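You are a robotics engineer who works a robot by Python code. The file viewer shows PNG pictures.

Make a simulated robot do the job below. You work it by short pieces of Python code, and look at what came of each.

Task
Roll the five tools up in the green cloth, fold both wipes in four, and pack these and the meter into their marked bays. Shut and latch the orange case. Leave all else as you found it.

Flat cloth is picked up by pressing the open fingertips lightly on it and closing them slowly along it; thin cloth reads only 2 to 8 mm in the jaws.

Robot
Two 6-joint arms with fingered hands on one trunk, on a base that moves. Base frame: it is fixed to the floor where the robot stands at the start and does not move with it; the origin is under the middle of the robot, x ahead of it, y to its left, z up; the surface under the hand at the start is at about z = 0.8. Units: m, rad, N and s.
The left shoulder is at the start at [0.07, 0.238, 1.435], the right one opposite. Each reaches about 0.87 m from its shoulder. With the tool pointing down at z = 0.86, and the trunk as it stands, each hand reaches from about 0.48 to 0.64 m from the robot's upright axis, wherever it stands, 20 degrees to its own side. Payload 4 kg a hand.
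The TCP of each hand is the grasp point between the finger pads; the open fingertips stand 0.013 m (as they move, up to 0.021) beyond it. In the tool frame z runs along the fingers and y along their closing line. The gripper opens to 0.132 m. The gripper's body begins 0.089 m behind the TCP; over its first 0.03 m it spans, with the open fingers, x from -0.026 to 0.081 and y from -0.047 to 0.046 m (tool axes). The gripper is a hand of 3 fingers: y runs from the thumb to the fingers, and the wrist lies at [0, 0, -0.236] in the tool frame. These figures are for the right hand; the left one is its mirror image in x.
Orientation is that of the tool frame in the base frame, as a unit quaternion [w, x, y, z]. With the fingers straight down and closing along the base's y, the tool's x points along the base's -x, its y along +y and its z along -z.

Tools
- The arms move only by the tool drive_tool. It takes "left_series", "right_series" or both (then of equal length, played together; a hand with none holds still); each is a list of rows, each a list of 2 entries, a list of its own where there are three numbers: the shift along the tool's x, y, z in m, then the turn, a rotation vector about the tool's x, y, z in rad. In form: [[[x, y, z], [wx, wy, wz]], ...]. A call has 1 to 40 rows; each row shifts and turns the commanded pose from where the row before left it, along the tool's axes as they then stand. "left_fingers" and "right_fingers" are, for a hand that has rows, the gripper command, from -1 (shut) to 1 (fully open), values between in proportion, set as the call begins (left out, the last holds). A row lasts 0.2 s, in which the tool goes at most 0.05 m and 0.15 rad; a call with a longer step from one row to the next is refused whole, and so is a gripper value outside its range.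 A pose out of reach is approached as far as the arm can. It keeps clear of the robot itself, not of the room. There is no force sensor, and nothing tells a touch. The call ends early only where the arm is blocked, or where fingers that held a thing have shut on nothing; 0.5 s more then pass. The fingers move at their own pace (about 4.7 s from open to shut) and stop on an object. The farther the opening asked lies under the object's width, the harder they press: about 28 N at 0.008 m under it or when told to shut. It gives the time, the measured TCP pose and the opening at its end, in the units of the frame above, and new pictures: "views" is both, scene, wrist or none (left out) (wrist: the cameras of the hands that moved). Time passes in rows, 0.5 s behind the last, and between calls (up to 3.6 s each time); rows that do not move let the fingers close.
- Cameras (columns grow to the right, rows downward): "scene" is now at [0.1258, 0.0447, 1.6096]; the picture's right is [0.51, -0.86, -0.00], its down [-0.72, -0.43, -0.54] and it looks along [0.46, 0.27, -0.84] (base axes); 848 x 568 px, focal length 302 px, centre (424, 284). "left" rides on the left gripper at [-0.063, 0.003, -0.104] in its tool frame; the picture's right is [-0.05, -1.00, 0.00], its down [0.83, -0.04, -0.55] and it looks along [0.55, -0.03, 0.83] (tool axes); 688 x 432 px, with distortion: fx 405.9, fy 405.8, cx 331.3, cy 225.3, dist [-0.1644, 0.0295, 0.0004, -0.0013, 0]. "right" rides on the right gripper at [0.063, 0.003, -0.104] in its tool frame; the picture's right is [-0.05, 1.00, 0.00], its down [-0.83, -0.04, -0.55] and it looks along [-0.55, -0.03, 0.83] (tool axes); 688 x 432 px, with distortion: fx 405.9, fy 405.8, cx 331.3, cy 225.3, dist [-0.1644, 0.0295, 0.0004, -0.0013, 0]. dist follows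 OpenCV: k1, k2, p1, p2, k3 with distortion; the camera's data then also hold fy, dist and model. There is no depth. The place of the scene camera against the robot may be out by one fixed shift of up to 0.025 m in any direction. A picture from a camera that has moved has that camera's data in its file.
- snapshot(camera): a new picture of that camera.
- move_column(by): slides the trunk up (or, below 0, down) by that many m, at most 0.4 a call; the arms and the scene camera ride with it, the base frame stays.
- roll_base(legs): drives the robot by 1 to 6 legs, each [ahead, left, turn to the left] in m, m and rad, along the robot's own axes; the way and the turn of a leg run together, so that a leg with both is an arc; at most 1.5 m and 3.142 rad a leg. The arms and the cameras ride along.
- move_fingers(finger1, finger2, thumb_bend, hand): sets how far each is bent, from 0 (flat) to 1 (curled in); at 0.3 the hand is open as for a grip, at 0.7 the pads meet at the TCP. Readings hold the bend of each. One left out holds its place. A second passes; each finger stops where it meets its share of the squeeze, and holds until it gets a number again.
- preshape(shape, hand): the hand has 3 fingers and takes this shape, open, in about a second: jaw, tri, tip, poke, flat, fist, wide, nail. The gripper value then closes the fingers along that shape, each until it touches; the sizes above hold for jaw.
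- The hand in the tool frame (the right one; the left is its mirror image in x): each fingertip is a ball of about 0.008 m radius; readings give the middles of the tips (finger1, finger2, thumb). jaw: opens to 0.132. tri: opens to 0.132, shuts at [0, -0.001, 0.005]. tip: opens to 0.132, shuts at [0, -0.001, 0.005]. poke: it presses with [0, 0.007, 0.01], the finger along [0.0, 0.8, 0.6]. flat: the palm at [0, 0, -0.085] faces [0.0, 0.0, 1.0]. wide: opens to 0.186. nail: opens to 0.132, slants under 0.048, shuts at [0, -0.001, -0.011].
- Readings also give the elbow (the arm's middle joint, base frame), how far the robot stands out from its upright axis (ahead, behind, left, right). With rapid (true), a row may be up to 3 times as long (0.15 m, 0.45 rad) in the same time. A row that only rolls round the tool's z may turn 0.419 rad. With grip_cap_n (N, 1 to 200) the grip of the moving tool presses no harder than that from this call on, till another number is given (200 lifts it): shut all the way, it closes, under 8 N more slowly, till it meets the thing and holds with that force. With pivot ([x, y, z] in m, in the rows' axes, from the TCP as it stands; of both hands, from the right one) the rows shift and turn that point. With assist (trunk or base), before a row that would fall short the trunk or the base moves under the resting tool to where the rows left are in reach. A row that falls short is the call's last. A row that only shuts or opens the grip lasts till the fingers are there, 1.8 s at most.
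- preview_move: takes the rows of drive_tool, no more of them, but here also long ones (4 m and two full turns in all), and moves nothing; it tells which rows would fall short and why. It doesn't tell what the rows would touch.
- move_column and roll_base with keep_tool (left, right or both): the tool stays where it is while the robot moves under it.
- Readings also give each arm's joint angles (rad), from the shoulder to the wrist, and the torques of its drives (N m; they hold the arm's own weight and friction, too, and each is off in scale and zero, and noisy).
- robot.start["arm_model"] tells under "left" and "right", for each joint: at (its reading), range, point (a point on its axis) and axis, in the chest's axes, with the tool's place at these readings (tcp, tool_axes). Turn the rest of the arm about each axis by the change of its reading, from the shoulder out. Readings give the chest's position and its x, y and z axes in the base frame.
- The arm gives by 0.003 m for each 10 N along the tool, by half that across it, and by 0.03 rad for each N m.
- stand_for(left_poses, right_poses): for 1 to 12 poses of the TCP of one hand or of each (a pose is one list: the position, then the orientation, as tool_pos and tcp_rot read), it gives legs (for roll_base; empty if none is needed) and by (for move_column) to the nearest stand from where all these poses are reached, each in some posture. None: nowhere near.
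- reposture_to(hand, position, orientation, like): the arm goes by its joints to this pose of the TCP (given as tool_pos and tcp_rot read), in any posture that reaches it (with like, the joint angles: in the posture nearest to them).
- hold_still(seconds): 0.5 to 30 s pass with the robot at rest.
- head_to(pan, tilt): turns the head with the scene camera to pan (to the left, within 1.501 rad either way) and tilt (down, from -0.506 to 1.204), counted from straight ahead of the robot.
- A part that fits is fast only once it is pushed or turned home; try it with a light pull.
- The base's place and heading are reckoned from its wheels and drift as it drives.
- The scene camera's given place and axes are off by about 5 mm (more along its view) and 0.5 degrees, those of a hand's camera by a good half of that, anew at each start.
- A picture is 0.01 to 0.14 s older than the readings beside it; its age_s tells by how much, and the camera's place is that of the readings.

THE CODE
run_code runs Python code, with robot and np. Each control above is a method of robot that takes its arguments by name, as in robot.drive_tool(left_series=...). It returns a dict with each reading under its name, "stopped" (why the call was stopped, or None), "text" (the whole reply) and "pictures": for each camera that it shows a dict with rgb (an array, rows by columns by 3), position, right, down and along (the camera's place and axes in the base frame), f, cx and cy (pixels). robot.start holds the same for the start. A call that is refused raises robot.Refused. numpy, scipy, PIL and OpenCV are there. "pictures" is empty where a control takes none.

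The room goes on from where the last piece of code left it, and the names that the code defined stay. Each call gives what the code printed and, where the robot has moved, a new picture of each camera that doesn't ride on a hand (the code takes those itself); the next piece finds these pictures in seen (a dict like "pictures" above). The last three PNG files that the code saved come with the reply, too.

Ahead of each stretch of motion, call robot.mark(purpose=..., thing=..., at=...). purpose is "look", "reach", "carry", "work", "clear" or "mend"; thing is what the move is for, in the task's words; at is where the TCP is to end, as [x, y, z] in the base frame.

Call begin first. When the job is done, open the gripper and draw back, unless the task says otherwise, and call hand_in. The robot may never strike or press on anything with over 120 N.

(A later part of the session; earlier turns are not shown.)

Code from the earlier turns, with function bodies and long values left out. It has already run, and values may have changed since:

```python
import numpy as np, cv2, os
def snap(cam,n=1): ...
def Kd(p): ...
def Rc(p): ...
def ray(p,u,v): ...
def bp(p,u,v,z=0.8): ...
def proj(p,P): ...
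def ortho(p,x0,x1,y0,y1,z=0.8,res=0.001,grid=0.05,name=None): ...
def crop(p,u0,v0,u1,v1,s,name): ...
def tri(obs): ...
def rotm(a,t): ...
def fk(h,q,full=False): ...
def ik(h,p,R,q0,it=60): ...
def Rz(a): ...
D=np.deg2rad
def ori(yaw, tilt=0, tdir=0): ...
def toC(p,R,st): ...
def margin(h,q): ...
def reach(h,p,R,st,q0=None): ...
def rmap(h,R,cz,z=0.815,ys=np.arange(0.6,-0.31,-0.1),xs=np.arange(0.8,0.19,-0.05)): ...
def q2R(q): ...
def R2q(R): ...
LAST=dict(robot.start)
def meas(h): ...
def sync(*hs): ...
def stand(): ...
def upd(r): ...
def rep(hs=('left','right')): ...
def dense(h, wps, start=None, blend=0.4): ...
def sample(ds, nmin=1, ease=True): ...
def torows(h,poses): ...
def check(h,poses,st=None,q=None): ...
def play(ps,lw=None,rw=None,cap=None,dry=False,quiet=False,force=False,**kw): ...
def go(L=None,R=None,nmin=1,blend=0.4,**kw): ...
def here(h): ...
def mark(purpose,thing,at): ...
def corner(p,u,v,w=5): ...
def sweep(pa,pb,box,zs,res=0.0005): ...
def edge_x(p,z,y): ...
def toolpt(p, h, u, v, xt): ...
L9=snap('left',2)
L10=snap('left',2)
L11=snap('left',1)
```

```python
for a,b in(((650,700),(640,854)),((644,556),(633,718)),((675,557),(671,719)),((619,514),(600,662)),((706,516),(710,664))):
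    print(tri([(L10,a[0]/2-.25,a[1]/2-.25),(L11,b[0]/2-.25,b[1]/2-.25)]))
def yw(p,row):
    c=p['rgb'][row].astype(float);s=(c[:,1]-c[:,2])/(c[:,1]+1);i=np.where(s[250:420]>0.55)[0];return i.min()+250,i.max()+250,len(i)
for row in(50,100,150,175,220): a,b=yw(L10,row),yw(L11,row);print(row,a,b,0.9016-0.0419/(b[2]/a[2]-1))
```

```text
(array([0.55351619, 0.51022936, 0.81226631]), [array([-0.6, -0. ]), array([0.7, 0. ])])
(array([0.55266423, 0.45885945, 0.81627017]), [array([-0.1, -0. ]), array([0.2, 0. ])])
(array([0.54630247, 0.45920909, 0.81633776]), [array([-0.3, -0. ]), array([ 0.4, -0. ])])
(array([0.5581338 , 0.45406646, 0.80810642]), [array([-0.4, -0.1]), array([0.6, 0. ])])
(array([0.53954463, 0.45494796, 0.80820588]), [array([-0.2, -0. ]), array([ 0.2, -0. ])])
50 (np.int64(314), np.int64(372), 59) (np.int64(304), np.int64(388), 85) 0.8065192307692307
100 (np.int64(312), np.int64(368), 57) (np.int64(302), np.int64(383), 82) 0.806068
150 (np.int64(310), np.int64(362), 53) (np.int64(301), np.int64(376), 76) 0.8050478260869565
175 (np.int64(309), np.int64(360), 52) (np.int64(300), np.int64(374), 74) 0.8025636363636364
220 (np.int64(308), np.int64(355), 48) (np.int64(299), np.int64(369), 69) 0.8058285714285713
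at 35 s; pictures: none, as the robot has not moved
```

```python
go(L=[([0.5458,0.41,0.7935],None,0.003)])
go(L=here('left'),lw=0.0,cap=8)
L12=snap('left',1);crop(L12,0,0,688,432,2,'a.png')
```

```text
left 2 rows; margin, ik err, q (np.float64(0.682), np.float64(0.0002), array([ 0.55,  0.3 ,  0.  ,  0.73,  0.27, -1.32, -0.31]))
t 35.4 stopped None base [-0.0009, -0.0002, 0.001] cz 1.3806
left [0.5463 0.4105 0.7967] err mm [0.5 0.5 3.2] rot [ 0.2  0.1 -0.3] w 0.0307 bend [0.66, 0.66, 0.5] 
   tips [[-0.0126, 0.023, -0.0119], [0.0123, 0.0214, -0.011], [0.0001, -0.0244, -0.0127]] 
   q [0.546, 0.307, 0.0, 0.761, 0.264, -1.335, -0.304] tq [7.86, 5.28, -0.92, 3.41, -0.06, 0.14, 0.0]
left 1 rows; margin, ik err, q (np.float64(0.68), np.float64(0.0), array([ 0.56,  0.3 ,  0.  ,  0.71,  0.27, -1.31, -0.31]))
t 37.0 stopped None base [-0.0009, -0.0002, 0.001] cz 1.3805
left [0.5468 0.4107 0.7963] err mm [1.  0.7 2.8] rot [ 0.2  0.1 -0.3] w 0.0147 bend [0.72, 0.72, 0.54] 
   tips [[-0.012, 0.0136, -0.011], [0.0126, 0.0138, -0.0109], [0.0002, -0.0171, -0.0127]] 
   q [0.546, 0.307, 0.0, 0.759, 0.264, -1.335, -0.304] tq [7.47, 5.89, -0.82, 3.71, 0.04, -0.09, -0.02]
at 37 s; pictures: scene, a.png
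```

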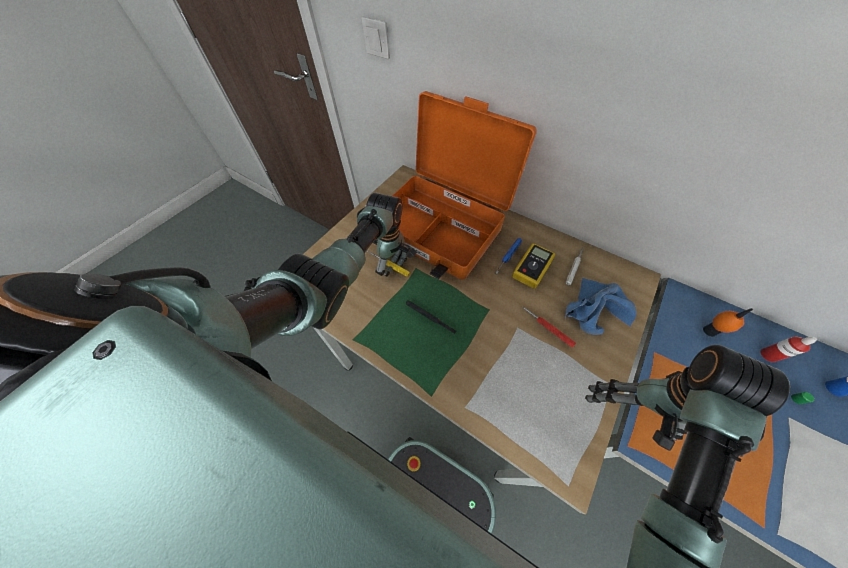

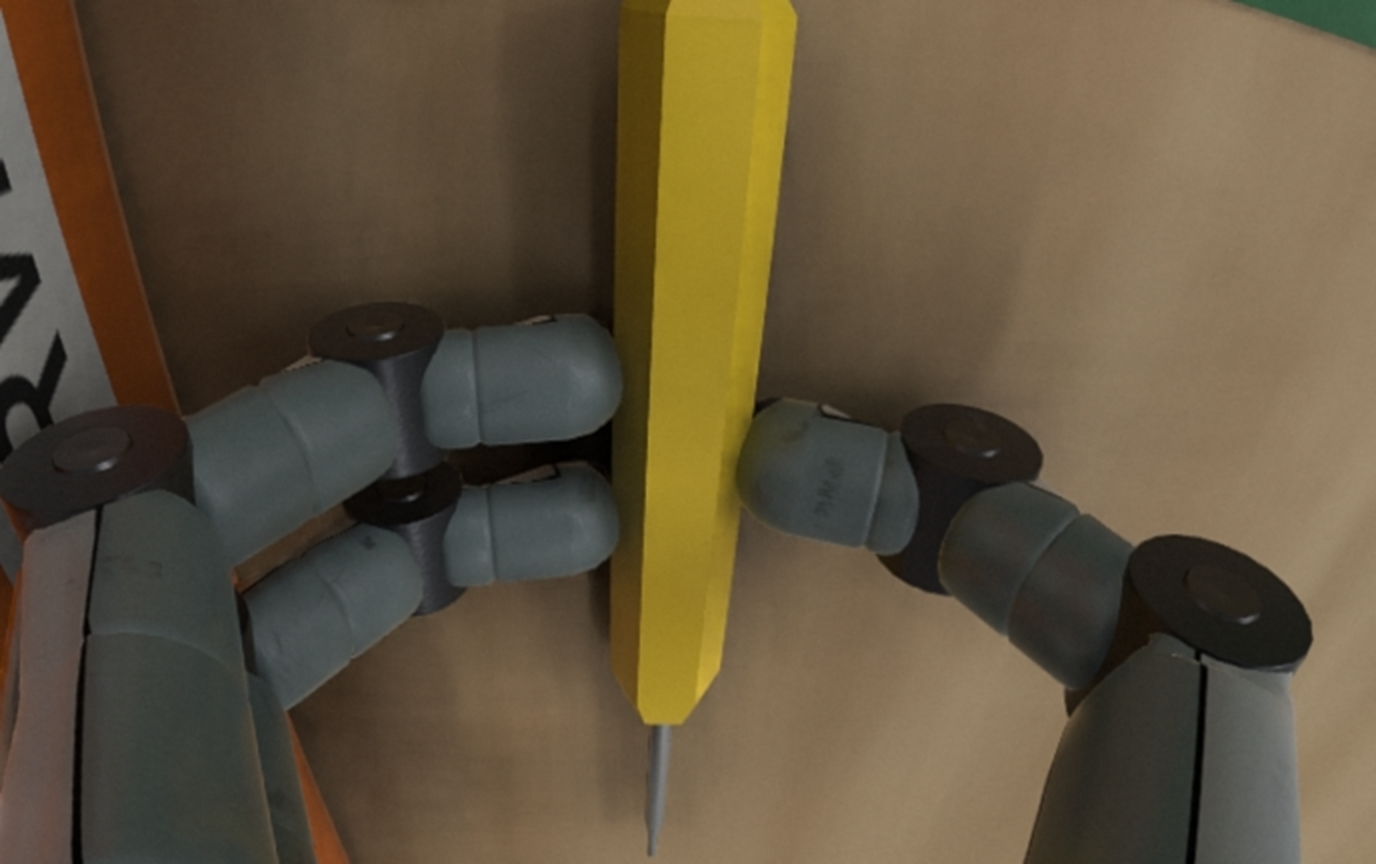

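```python
mark('carry','yellow tool',[0.4905,0.21,0.803])
go(L=[([0.5455,0.41,0.81],None,0.007),([0.53,0.39,0.825],None,0.015),([0.495,0.25,0.838],None,0.035),([0.4908,0.21,0.826],ori(-94),0.02),([0.4908,0.21,0.812],None,0.008)])
L13=snap('left',1);crop(L13,0,0,688,432,2,'a.png')
```

```text
left 14 rows; margin, ik err, q (np.float64(0.336), np.float64(0.0002), array([ 0.24, -0.06,  0.  ,  1.33, -0.06, -1.57, -0.06]))
t 40.7 stopped None base [-0.0009, -0.0002, 0.001] cz 1.3805
left [0.4901 0.211  0.8114] err mm [-0.7  1.  -0.6] rot [-0.1  0.2  0.1] w 0.0134 bend [0.72, 0.72, 0.54] 
   tips [[-0.0122, 0.0117, -0.0117], [0.0121, 0.0127, -0.0108], [0.0003, -0.0165, -0.0123]] 
   q [0.234, -0.063, 0.0, 1.344, -0.059, -1.58, -0.054] tq [8.01, -0.83, -0.8, 6.11, 0.17, 0.19, 0.0]
at 41 s; pictures: scene, a.png
```

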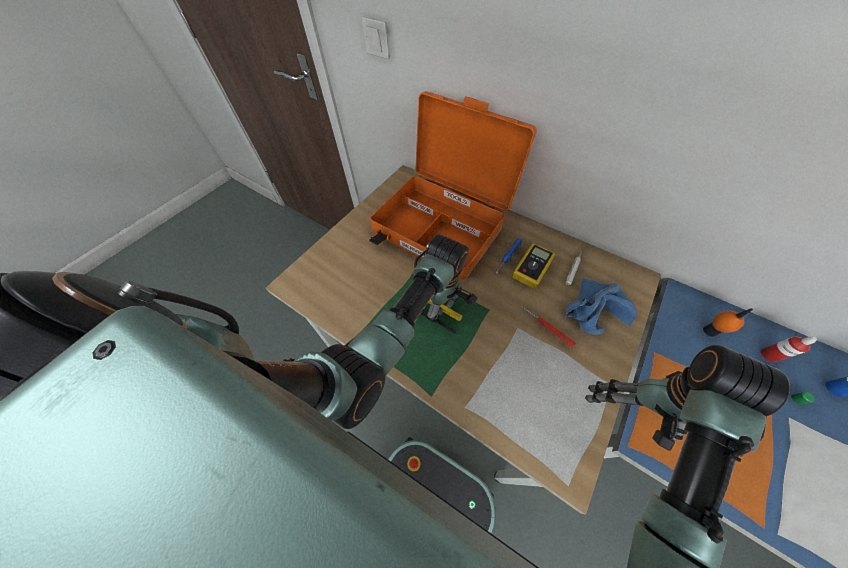

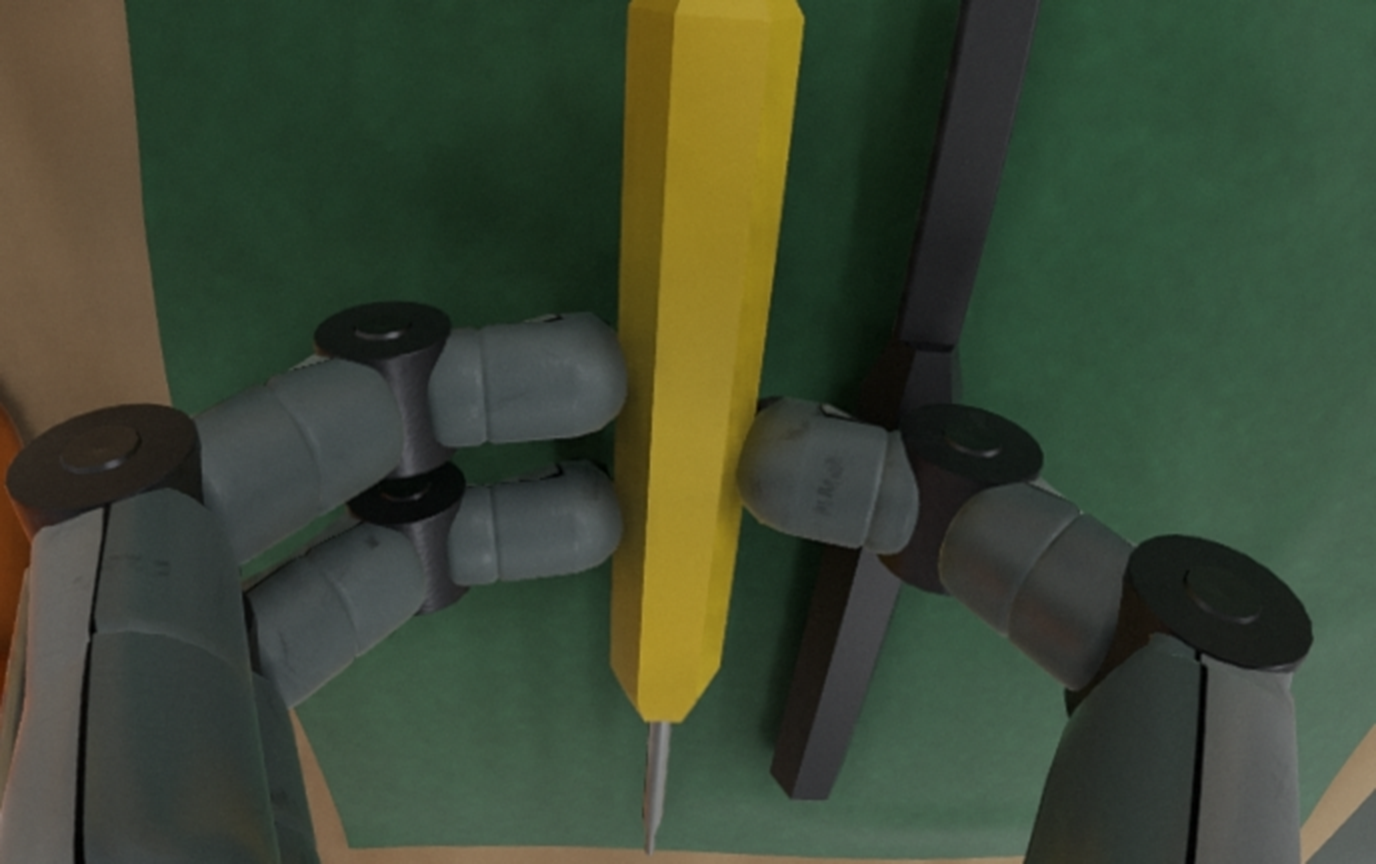

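```python
go(L=[([0.493,0.21,0.8035],ori(-94,5,176),0.005)])
mark('clear','yellow tool',[0.42,0.42,0.96])
go(L=here('left'),lw=0.025,quiet=True)
L14=snap('left',1)
go(L=[([0.493,0.21,0.85],None,0.02),([0.42,0.42,0.96],ori(-90),0.045)])
S2=snap('scene',4);L15=snap('left',1)
crop(L14,0,0,688,432,2,'a.png');ortho(S2,0.25,0.68,0.05,0.62,z=0.807,res=0.0005,grid=0.02,name='b.png')
ortho(L14,0.42,0.54,0.12,0.36,z=0.809,res=0.00025,grid=0.02,name='c.png')
```

```text
left 3 rows; margin, ik err, q (np.float64(0.338), np.float64(0.0002), array([ 0.32, -0.06,  0.  ,  1.19, -0.06, -1.6 , -0.05]))
t 41.8 stopped None base [-0.0009, -0.0002, 0.001] cz 1.3805
left [0.4915 0.2111 0.8034] err mm [-1.5  1.1 -0.1] rot [-0.1  0.3  0.1] w 0.0134 bend [0.72, 0.72, 0.54] 
   tips [[-0.0122, 0.0117, -0.0117], [0.0121, 0.0127, -0.0108], [0.0003, -0.0165, -0.0123]] 
   q [0.316, -0.059, 0.0, 1.204, -0.059, -1.611, -0.047] tq [8.54, -0.67, -0.85, 6.3, 0.15, 0.0, -0.03]
left 9 rows; margin, ik err, q (np.float64(0.105), np.float64(0.0001), array([ 0.03,  0.75,  0.  ,  1.83,  0.77, -1.79,  0.18]))
t 46.2 stopped None base [-0.0009, -0.0002, 0.001] cz 1.3805
left [0.4193 0.4212 0.9598] err mm [-0.7  1.2 -0.2] rot [ 0.2  0.5 -0.2] w 0.025 bend [0.68, 0.68, 0.52] 
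   tips [[-0.0121, 0.0195, -0.0119], [0.0129, 0.0204, -0.0112], [-0.0002, -0.0207, -0.0125]] 
   q [0.037, 0.749, 0.0, 1.834, 0.771, -1.806, 0.182] tq [5.15, 13.59, -0.83, 4.81, 0.15, 0.21, 0.06]
at 46 s; pictures: scene, a.png, b.png, c.png
```

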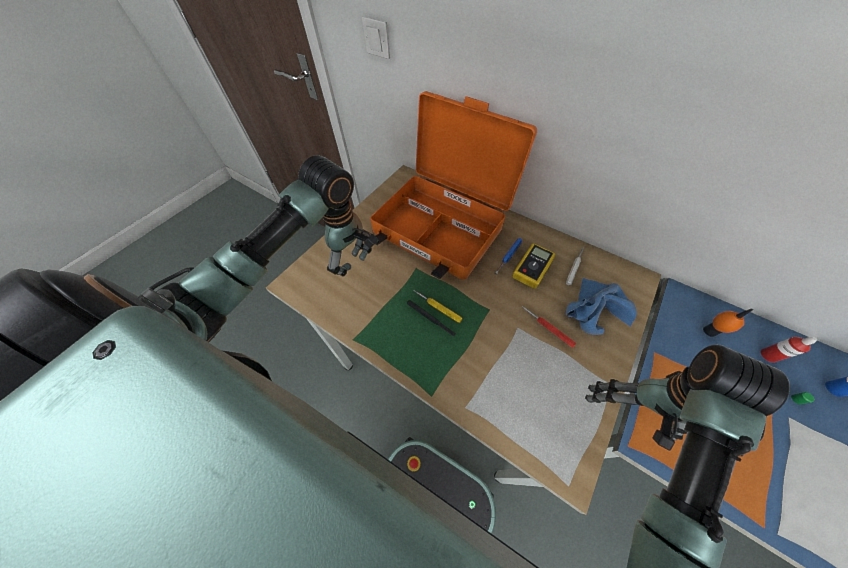

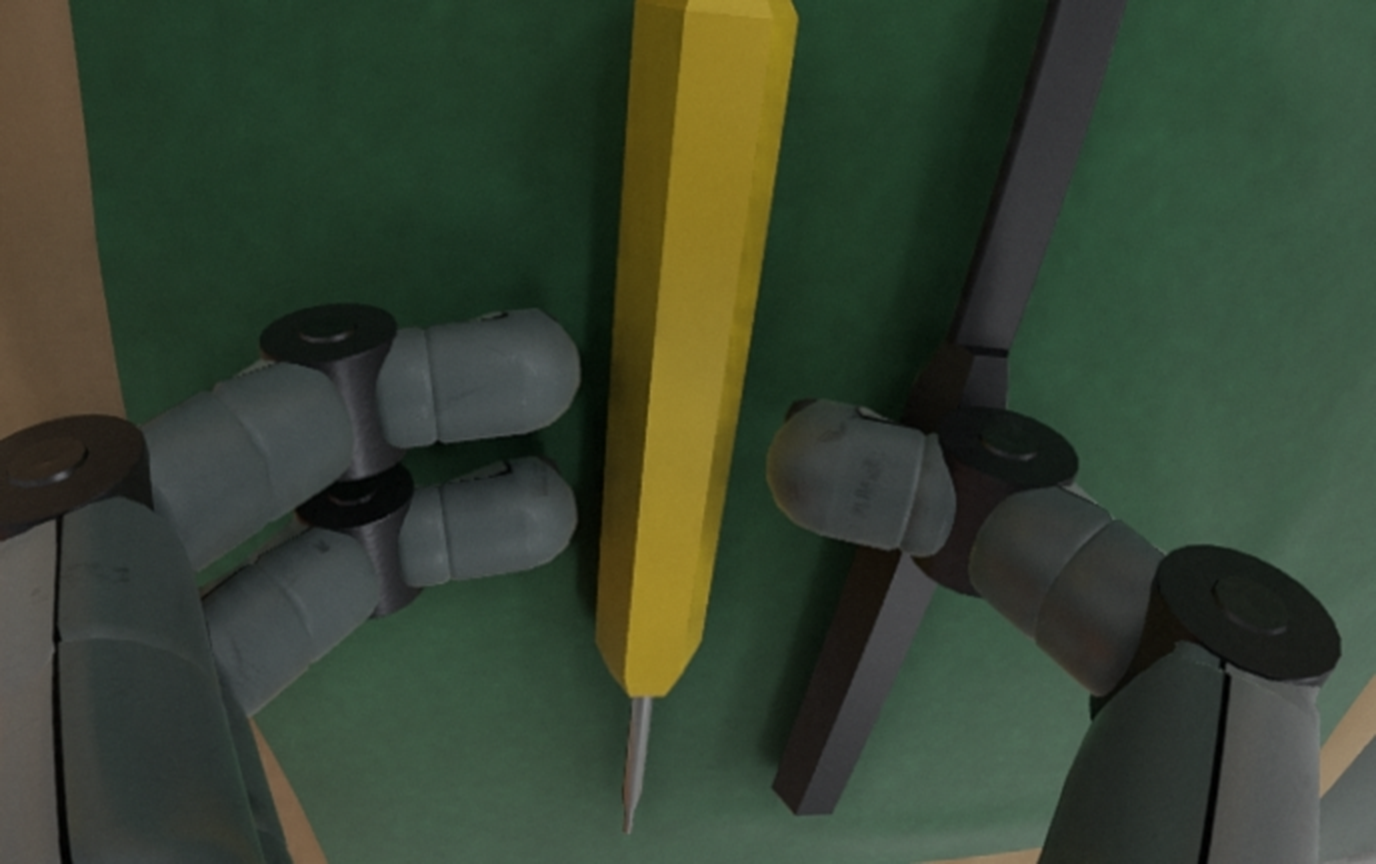

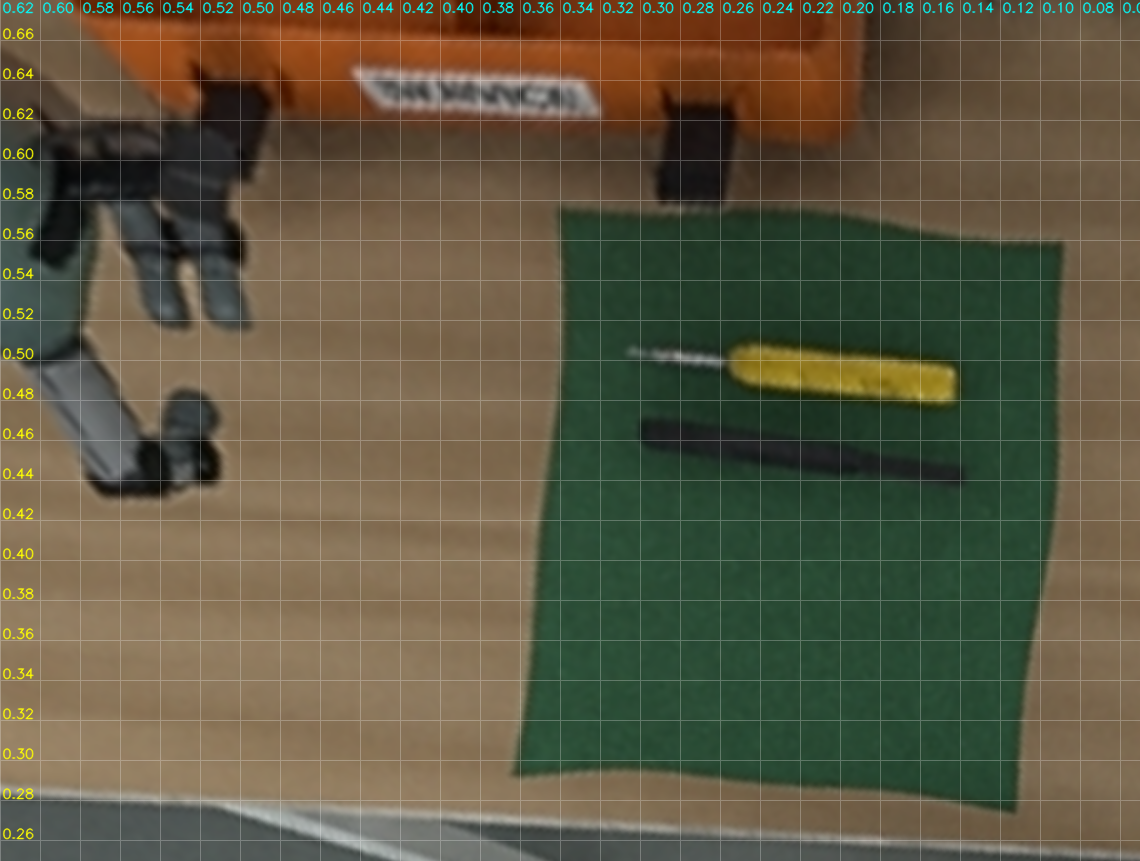

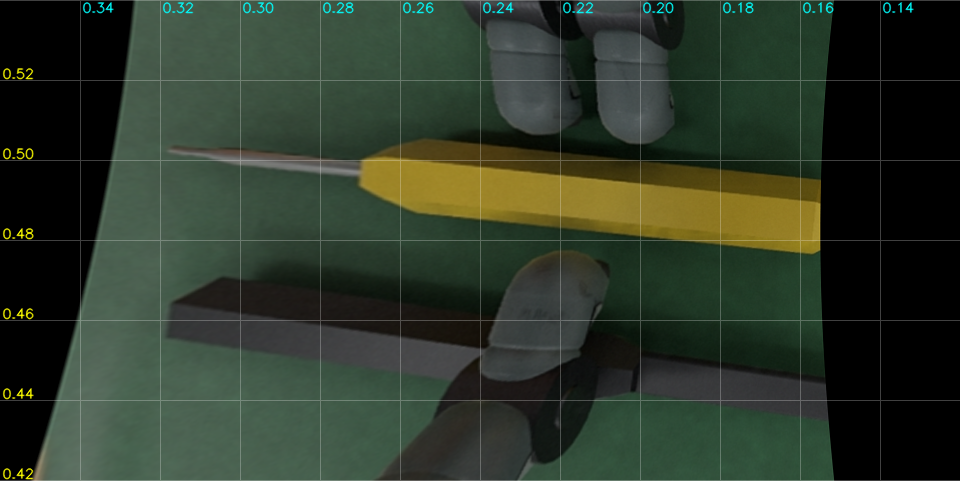

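```python
mark('reach','blue tool',[0.79,0.13,0.80])
upd(robot.preshape(shape='nail',hand='right')); sync()
go(R=[([0.46,-0.36,0.96],ori(-34))],rw=0.030)
# arc to (0.13,0.30,30deg)
th=D(30); A=np.array([[np.sin(th),-(1-np.cos(th))],[1-np.cos(th),np.sin(th)]])/th
leg=np.linalg.solve(A,[0.13,0.30]); print(leg)
r=upd(robot.roll_base(legs=[[float(leg[0]),float(leg[1]),float(th)]])); sync(); rep()
r=upd(robot.head_to(pan=-0.75,tilt=1.05))
S3=snap('scene',4); R1=snap('right',2)
ortho(S3,0.2,0.95,-0.35,0.7,z=0.8,res=0.0007,name='a.png');crop(R1,0,0,688,432,2,'b.png')
```

```text
right 6 rows; margin, ik err, q (np.float64(0.045), np.float64(0.0), array([ 0.2 ,  0.44,  0.  ,  1.77,  0.47, -1.95, -0.88]))
t 49.3 stopped None base [-0.0009, -0.0002, 0.001] cz 1.3805
right [ 0.4584 -0.3605  0.9603] err mm [-1.6 -0.5  0.3] rot [ 0.2 -0.2  0.2] w 0.0314 bend [0.66, 0.66, 0.49] 
   tips [[0.012, 0.0221, -0.0099], [-0.0126, 0.0226, -0.0114], [-0.0001, -0.0257, -0.0117]] 
   q [0.188, 0.456, 0.0, 1.791, 0.489, -1.951, -0.874] tq [13.8, 4.68, -0.05, 4.85, 0.1, 0.0, 0.02]
[0.20555614 0.25908066]
t 52.1 stopped None base [0.1317, 0.295, 0.525] cz 1.3805
left [0.283  0.8695 0.9599] err mm [0. 0. 0.] rot [0. 0. 0.] w 0.025 bend [0.68, 0.68, 0.52] 
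   tips [[-0.0121, 0.0195, -0.0119], [0.0129, 0.0204, -0.0112], [-0.0002, -0.0207, -0.0125]] 
   q [0.037, 0.747, 0.0, 1.834, 0.77, -1.806, 0.182] tq [5.14, 13.53, -0.88, 4.83, 0.18, 0.19, 0.04]
right [0.7078 0.2135 0.9603] err mm [0. 0. 0.] rot [0. 0. 0.] w 0.0307 bend [0.66, 0.66, 0.5] 
   tips [[0.012, 0.0221, -0.0099], [-0.0126, 0.0226, -0.0114], [0.0, -0.024, -0.0123]] 
   q [0.188, 0.456, 0.0, 1.791, 0.489, -1.951, -0.874] tq [13.93, 4.71, 0.11, 4.89, 0.1, -0.02, 0.0]
at 54 s; pictures: scene, a.png, b.png
```

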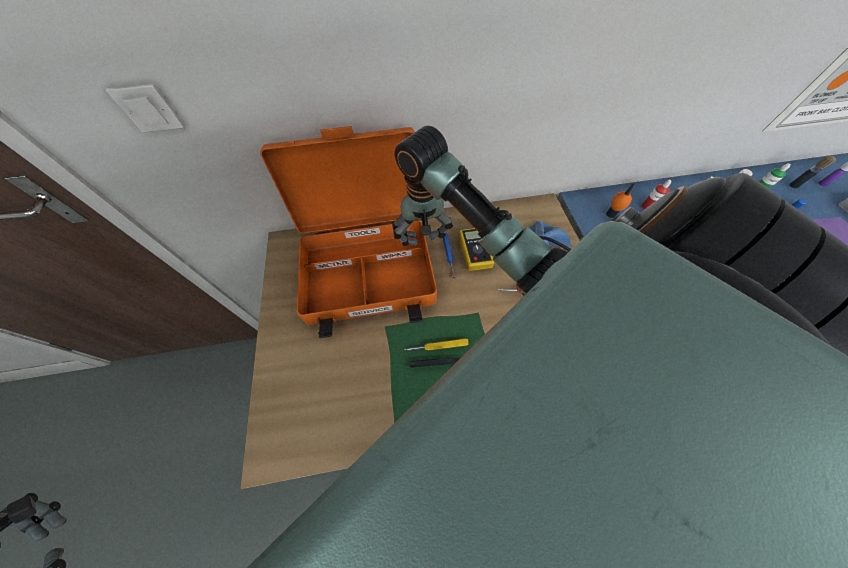

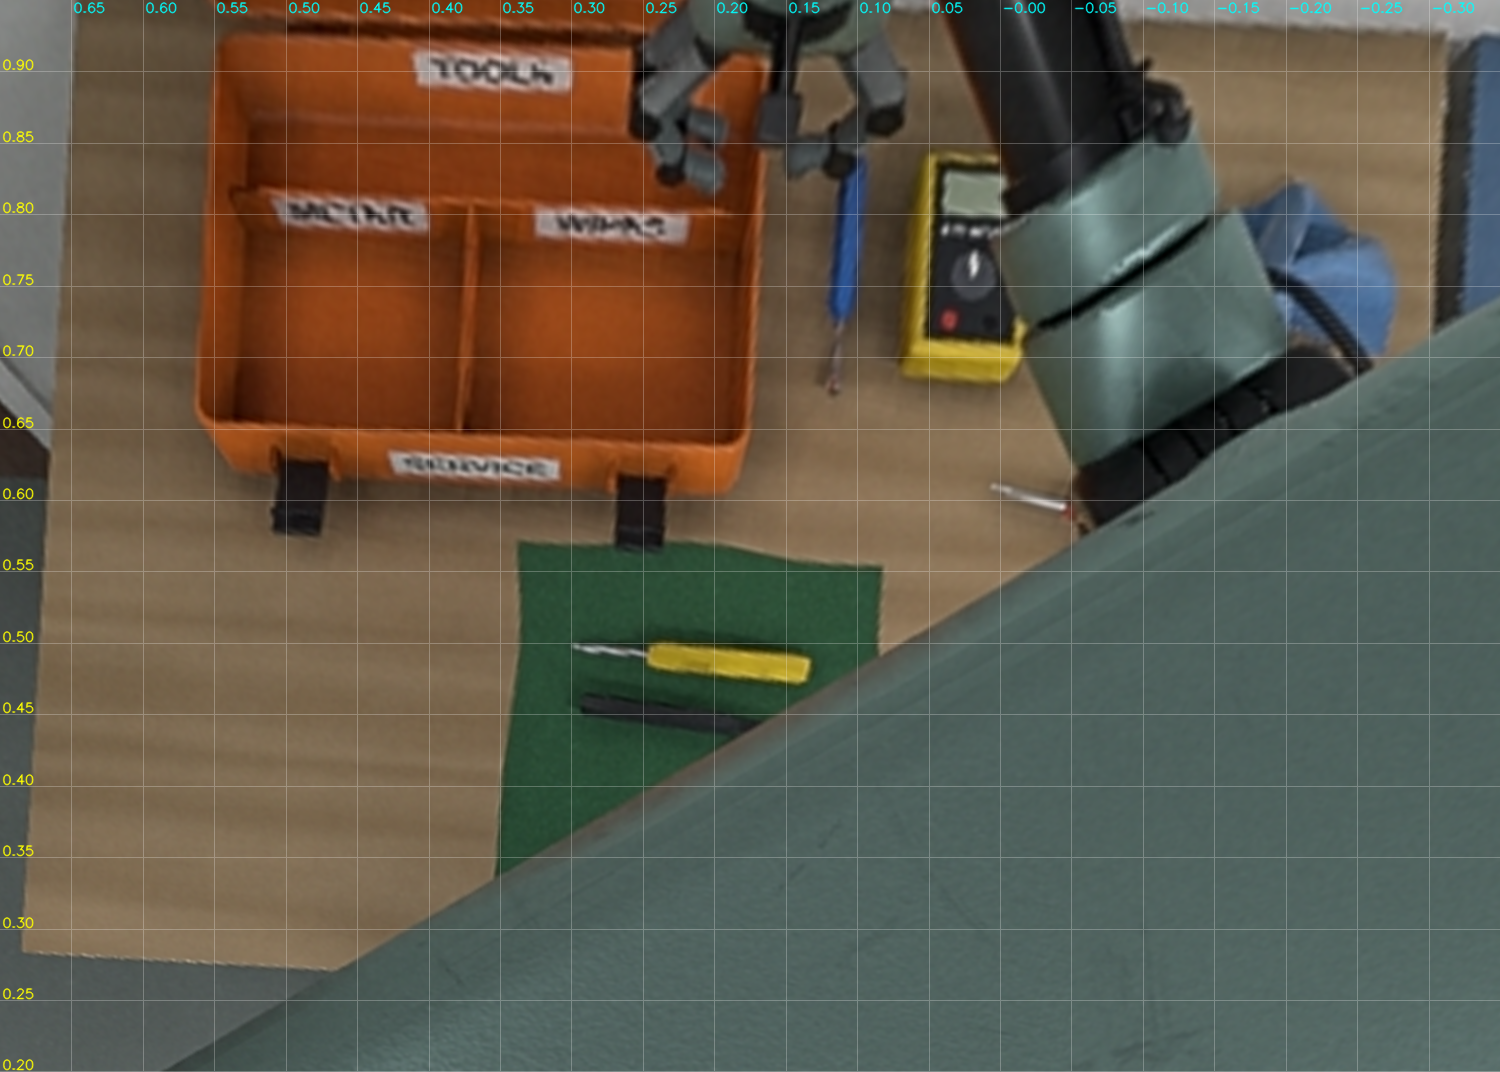

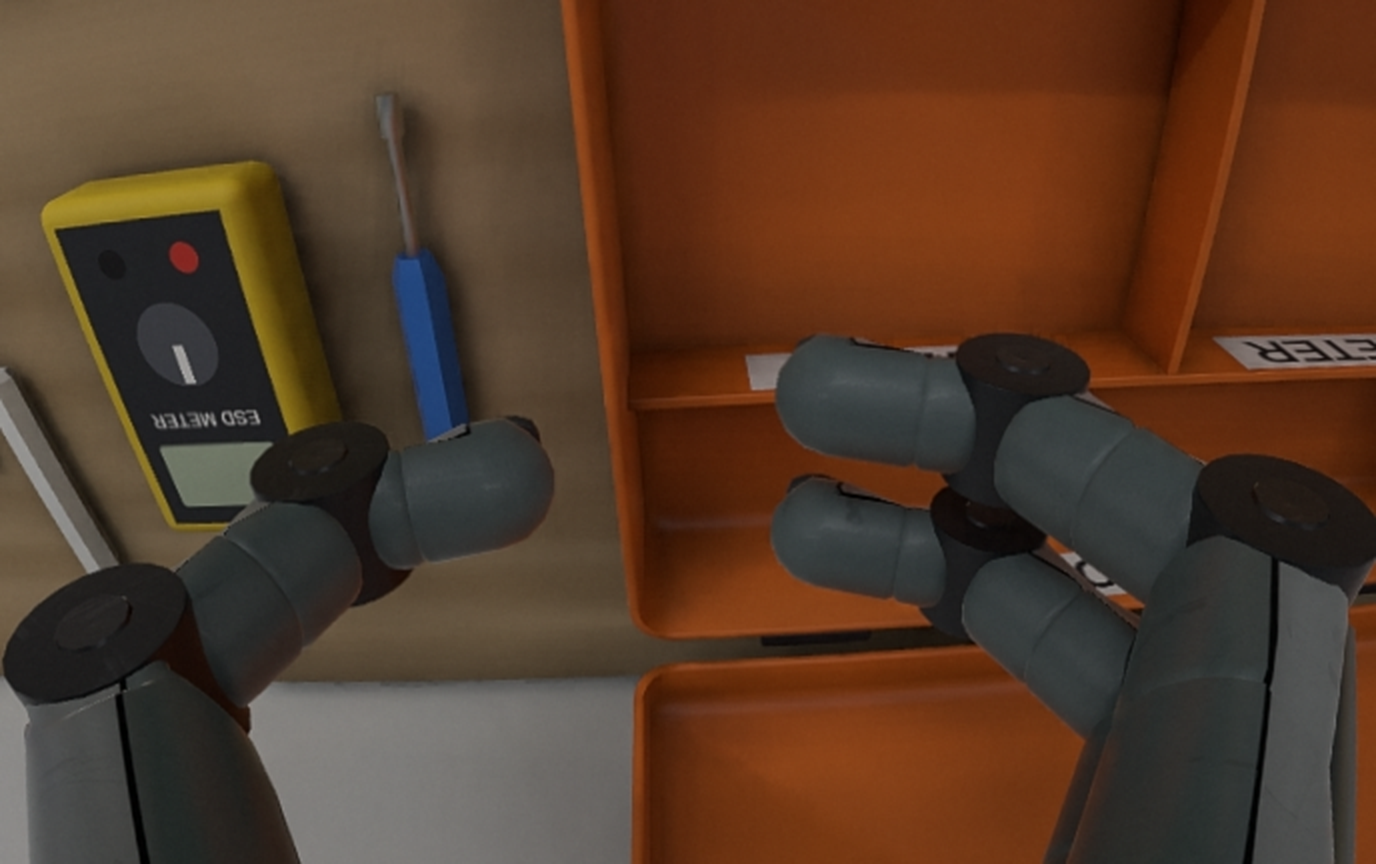

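```python
ortho(R1,0.62,0.92,-0.08,0.42,z=0.807,res=0.0004,grid=0.02,name='a.png')
for nm,(u,v),z in(('brush tip',(386,95),.807),('neck',(413,254),.807),('handle',(448,430),.807),('meter bottom near',(272,170),.803),('meter bottom far',(343,420),.803),('meter top nl',(245,165),.83),('meter top nr',(42,215),.83),('meter top fr',(170,528),.83),('rim out a',(560,0),.868),('rim out b',(612,410),.868),('rim out c',(632,612),.868),('back rim',(760,637),.868),('divider top',(700,405),.846),('divider bot',(700,349),.804),('wall',(500,681),.8)):
    print(nm,bp(R1,u/2,v/2,z).round(4))
for nm,pts in(('nail30',dict(dip=(320,455),dipo=(252,470),pip=(97,630),pipo=(5,660),fdip=(1022,365),fdipo=(1090,378),fpip=(1290,510),fpipo=(1382,535))),):
    print(nm,{k:toolpt(R1,'right',u/2,v/2,0.022 if k[0]=='f' else 0.010).tolist() for k,(u,v) in pts.items()})
```

```text
brush tip [0.6758 0.1322 0.807 ]
neck [0.7277 0.1274 0.807 ]
handle [0.7972 0.1216 0.807 ]
meter bottom near [0.6931 0.0861 0.803 ]
meter bottom far [0.79   0.0799 0.803 ]
meter top nl [0.6852 0.092  0.83  ]
meter top nr [0.6868 0.0159 0.83  ]
meter top fr [0.8142 0.005  0.83  ]
rim out a [0.6542 0.197  0.868 ]
rim out b [0.7604 0.193  0.868 ]
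rim out c [0.8395 0.1876 0.868 ]
back rim [0.8572 0.23   0.868 ]
divider top [0.7747 0.2174 0.846 ]
divider bot [0.7765 0.2191 0.804 ]
wall [0.9472 0.1048 0.8   ]
nail30 {'dip': [0.01, -0.0428, -0.0222], 'dipo': [0.01, -0.051, -0.0249], 'pip': [0.01, -0.0566, -0.0525], 'pipo': [0.01, -0.0653, -0.0569], 'fdip': [0.022, 0.0395, -0.0291], 'fdipo': [0.022, 0.0458, -0.0324], 'fpip': [0.022, 0.0542, -0.0559], 'fpipo': [0.022, 0.061, -0.06]}
at 54 s; pictures: a.png
```

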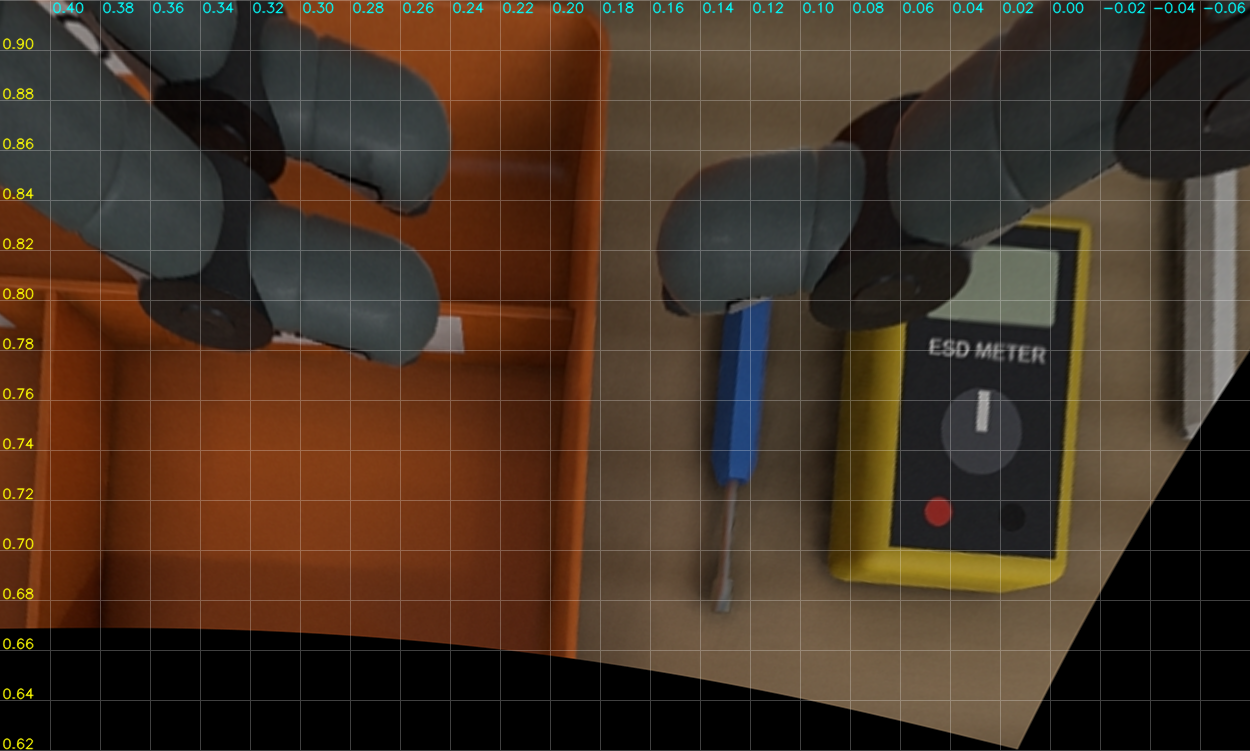

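```python
mark('reach','white tool',[0.805,-0.062,0.797])
go(R=[([0.76,0.05,0.93],None,0.045),([0.803,-0.062,0.89],ori(-2),0.04),([0.803,-0.062,0.845],None,0.025)])
R2=snap('right',2)
crop(R2,0,0,688,432,2,'a.png');ortho(R2,0.72,0.94,-0.2,0.04,z=0.807,res=0.00025,grid=0.02,name='b.png')
print(check('right',[(np.array([0.803,-0.062,0.795]),ori(-2))]))
```

```text
right 10 rows; margin, ik err, q (np.float64(0.098), np.float64(0.0001), array([ 0.26,  0.83,  0.  ,  0.84,  0.82, -1.32, -1.54]))
t 57.1 stopped None base [0.1317, 0.2949, 0.525] cz 1.3805
right [ 0.8029 -0.0628  0.8452] err mm [-0.1 -0.8  0.2] rot [-0.  -0.1 -0.2] w 0.0307 bend [0.66, 0.66, 0.5] 
   tips [[0.012, 0.0221, -0.0099], [-0.0126, 0.0226, -0.0114], [0.0, -0.024, -0.0123]] 
   q [0.246, 0.834, 0.0, 0.852, 0.834, -1.319, -1.534] tq [11.94, 10.26, -0.09, 3.51, 0.14, -0.08, 0.03]
(np.float64(0.467), np.float64(0.0001), array([ 0.43,  0.73,  0.  ,  0.5 ,  0.71, -1.17, -1.7 ]))
at 57 s; pictures: scene, a.png, b.png
```

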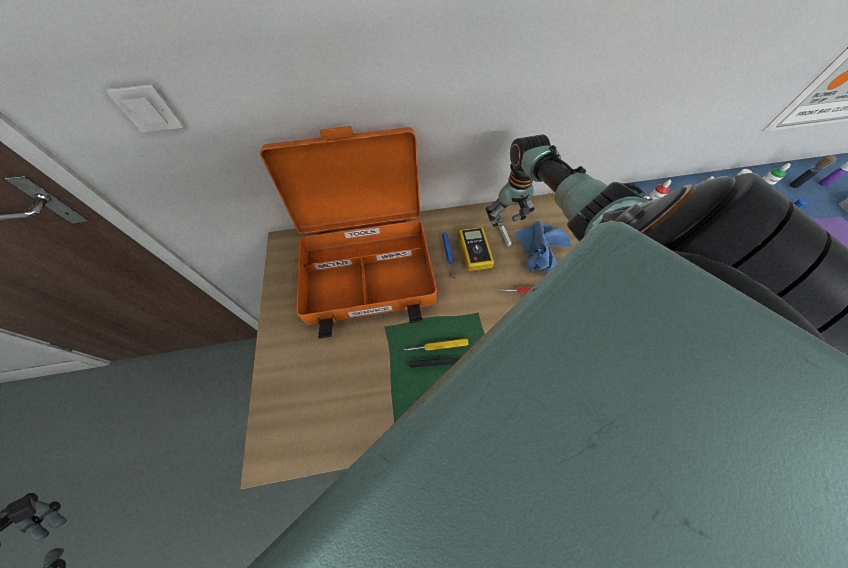

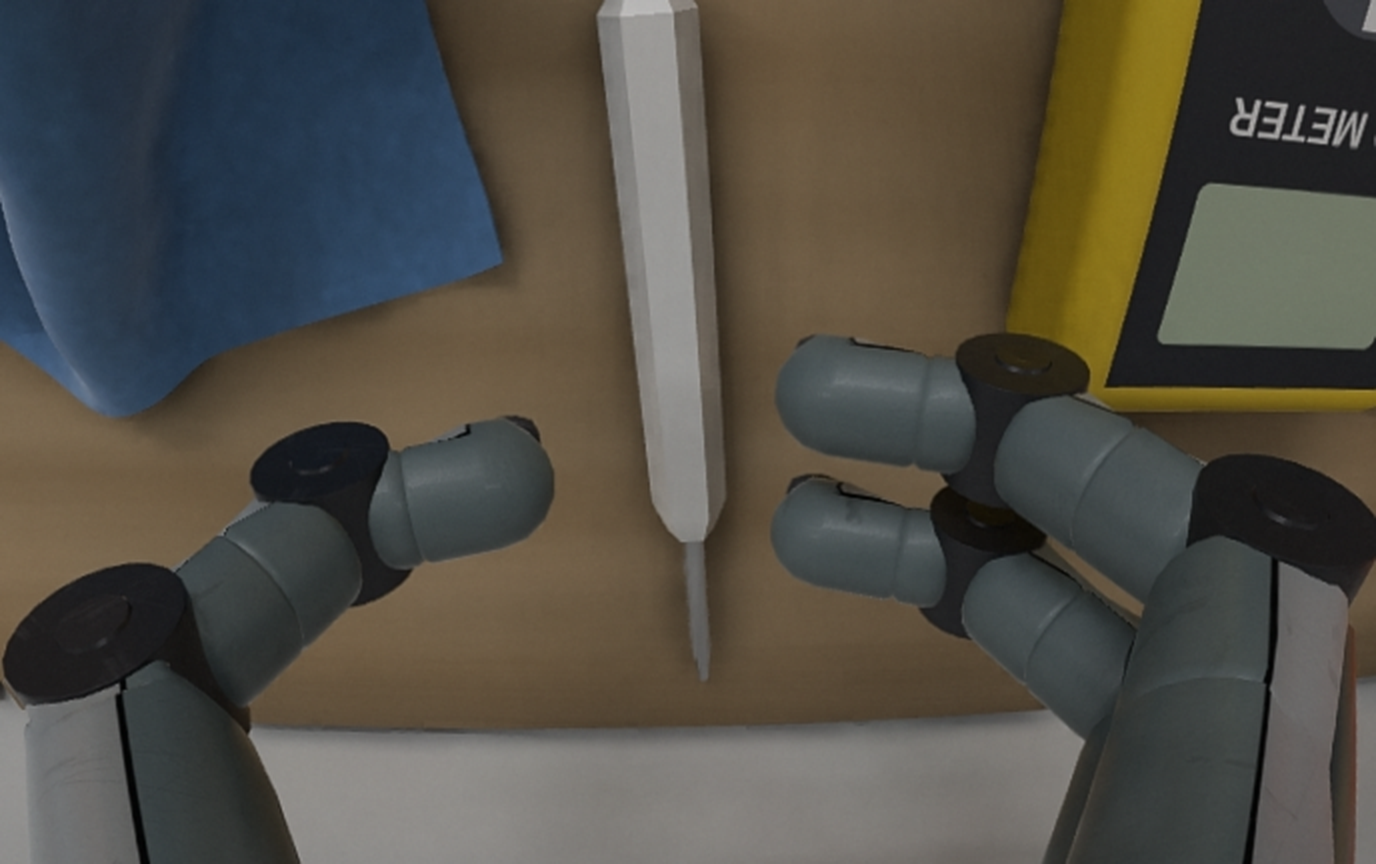

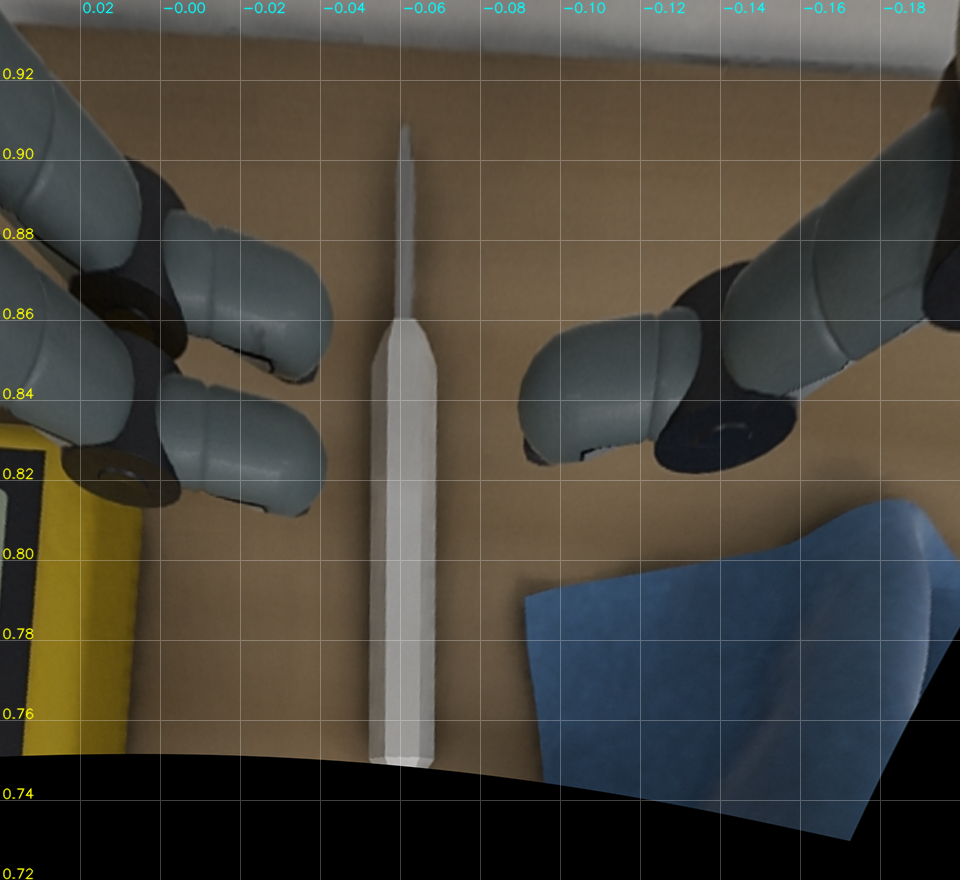

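```python
sync('right')
go(R=[([0.808,-0.0605,0.812],ori(-0.3),0.018),([0.808,-0.0605,0.7950],None,0.006)])
go(R=here('right'),rw=0.0,cap=8)
R3=snap('right',1);crop(R3,0,0,688,432,2,'a.png')
mark('carry','white tool',[0.4745,0.243,0.812])
go(R=[([0.808,-0.0605,0.815],None,0.008),([0.79,-0.05,0.875],None,0.03),([0.62,0.10,0.885],ori(-45),0.045),([0.478,0.243,0.87],ori(-96),0.04),([0.4745,0.243,0.84],None,0.02)])
R4=snap('right',2);crop(R4,0,0,688,432,2,'b.png');ortho(R4,0.40,0.56,0.08,0.36,z=0.809,res=0.00025,grid=0.02,name='c.png')
```

```text
right 6 rows; margin, ik err, q (np.float64(0.385), np.float64(0.0001), array([ 0.49,  0.72,  0.  ,  0.42,  0.69, -1.15, -1.76]))
t 58.6 stopped None base [0.1317, 0.2949, 0.525] cz 1.3806
right [ 0.8086 -0.0604  0.7967] err mm [0.6 0.1 1.7] rot [ 0.  0. -0.] w 0.0307 bend [0.66, 0.66, 0.5] 
   tips [[0.012, 0.0221, -0.0099], [-0.0126, 0.0226, -0.0114], [0.0, -0.024, -0.0123]] 
   q [0.487, 0.724, 0.0, 0.435, 0.696, -1.154, -1.756] tq [14.44, 7.58, -0.04, 2.4, 0.01, -0.09, -0.08]
right 1 rows; margin, ik err, q (np.float64(0.37), np.float64(0.0), array([ 0.5 ,  0.72,  0.  ,  0.4 ,  0.68, -1.14, -1.77]))
t 60.3 stopped None base [0.1317, 0.2949, 0.525] cz 1.3805
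right [ 0.8082 -0.0596  0.796 ] err mm [0.2 0.9 1. ] rot [ 0.1  0.1 -0. ] w 0.0122 bend [0.73, 0.73, 0.54] 
   tips [[0.0114, 0.0122, -0.011], [-0.0127, 0.0119, -0.0109], [-0.0007, -0.0169, -0.013]] 
   q [0.485, 0.723, 0.0, 0.436, 0.696, -1.155, -1.754] tq [13.24, 8.52, 0.0, 2.87, -0.02, -0.18, -0.01]
right 21 rows; margin, ik err, q (np.float64(0.241), np.float64(0.0002), array([-0.46, -0.11,  0.  ,  2.11, -0.1 , -1.65,  0.57]))
t 65.7 stopped None base [0.1317, 0.2949, 0.525] cz 1.3805
right [0.474  0.2416 0.8408] err mm [-0.5 -1.4  0.8] rot [-0.1  0.2  0.3] w 0.0096 bend [0.73, 0.73, 0.55] 
   tips [[0.0114, 0.0122, -0.011], [-0.0127, 0.0119, -0.0109], [-0.0002, -0.0161, -0.0117]] 
   q [-0.464, -0.099, 0.0, 2.117, -0.089, -1.655, 0.572] tq [2.44, -0.12, 0.02, 5.29, 0.09, 0.05, -0.01]
at 66 s; pictures: scene, a.png, b.png, c.png
```

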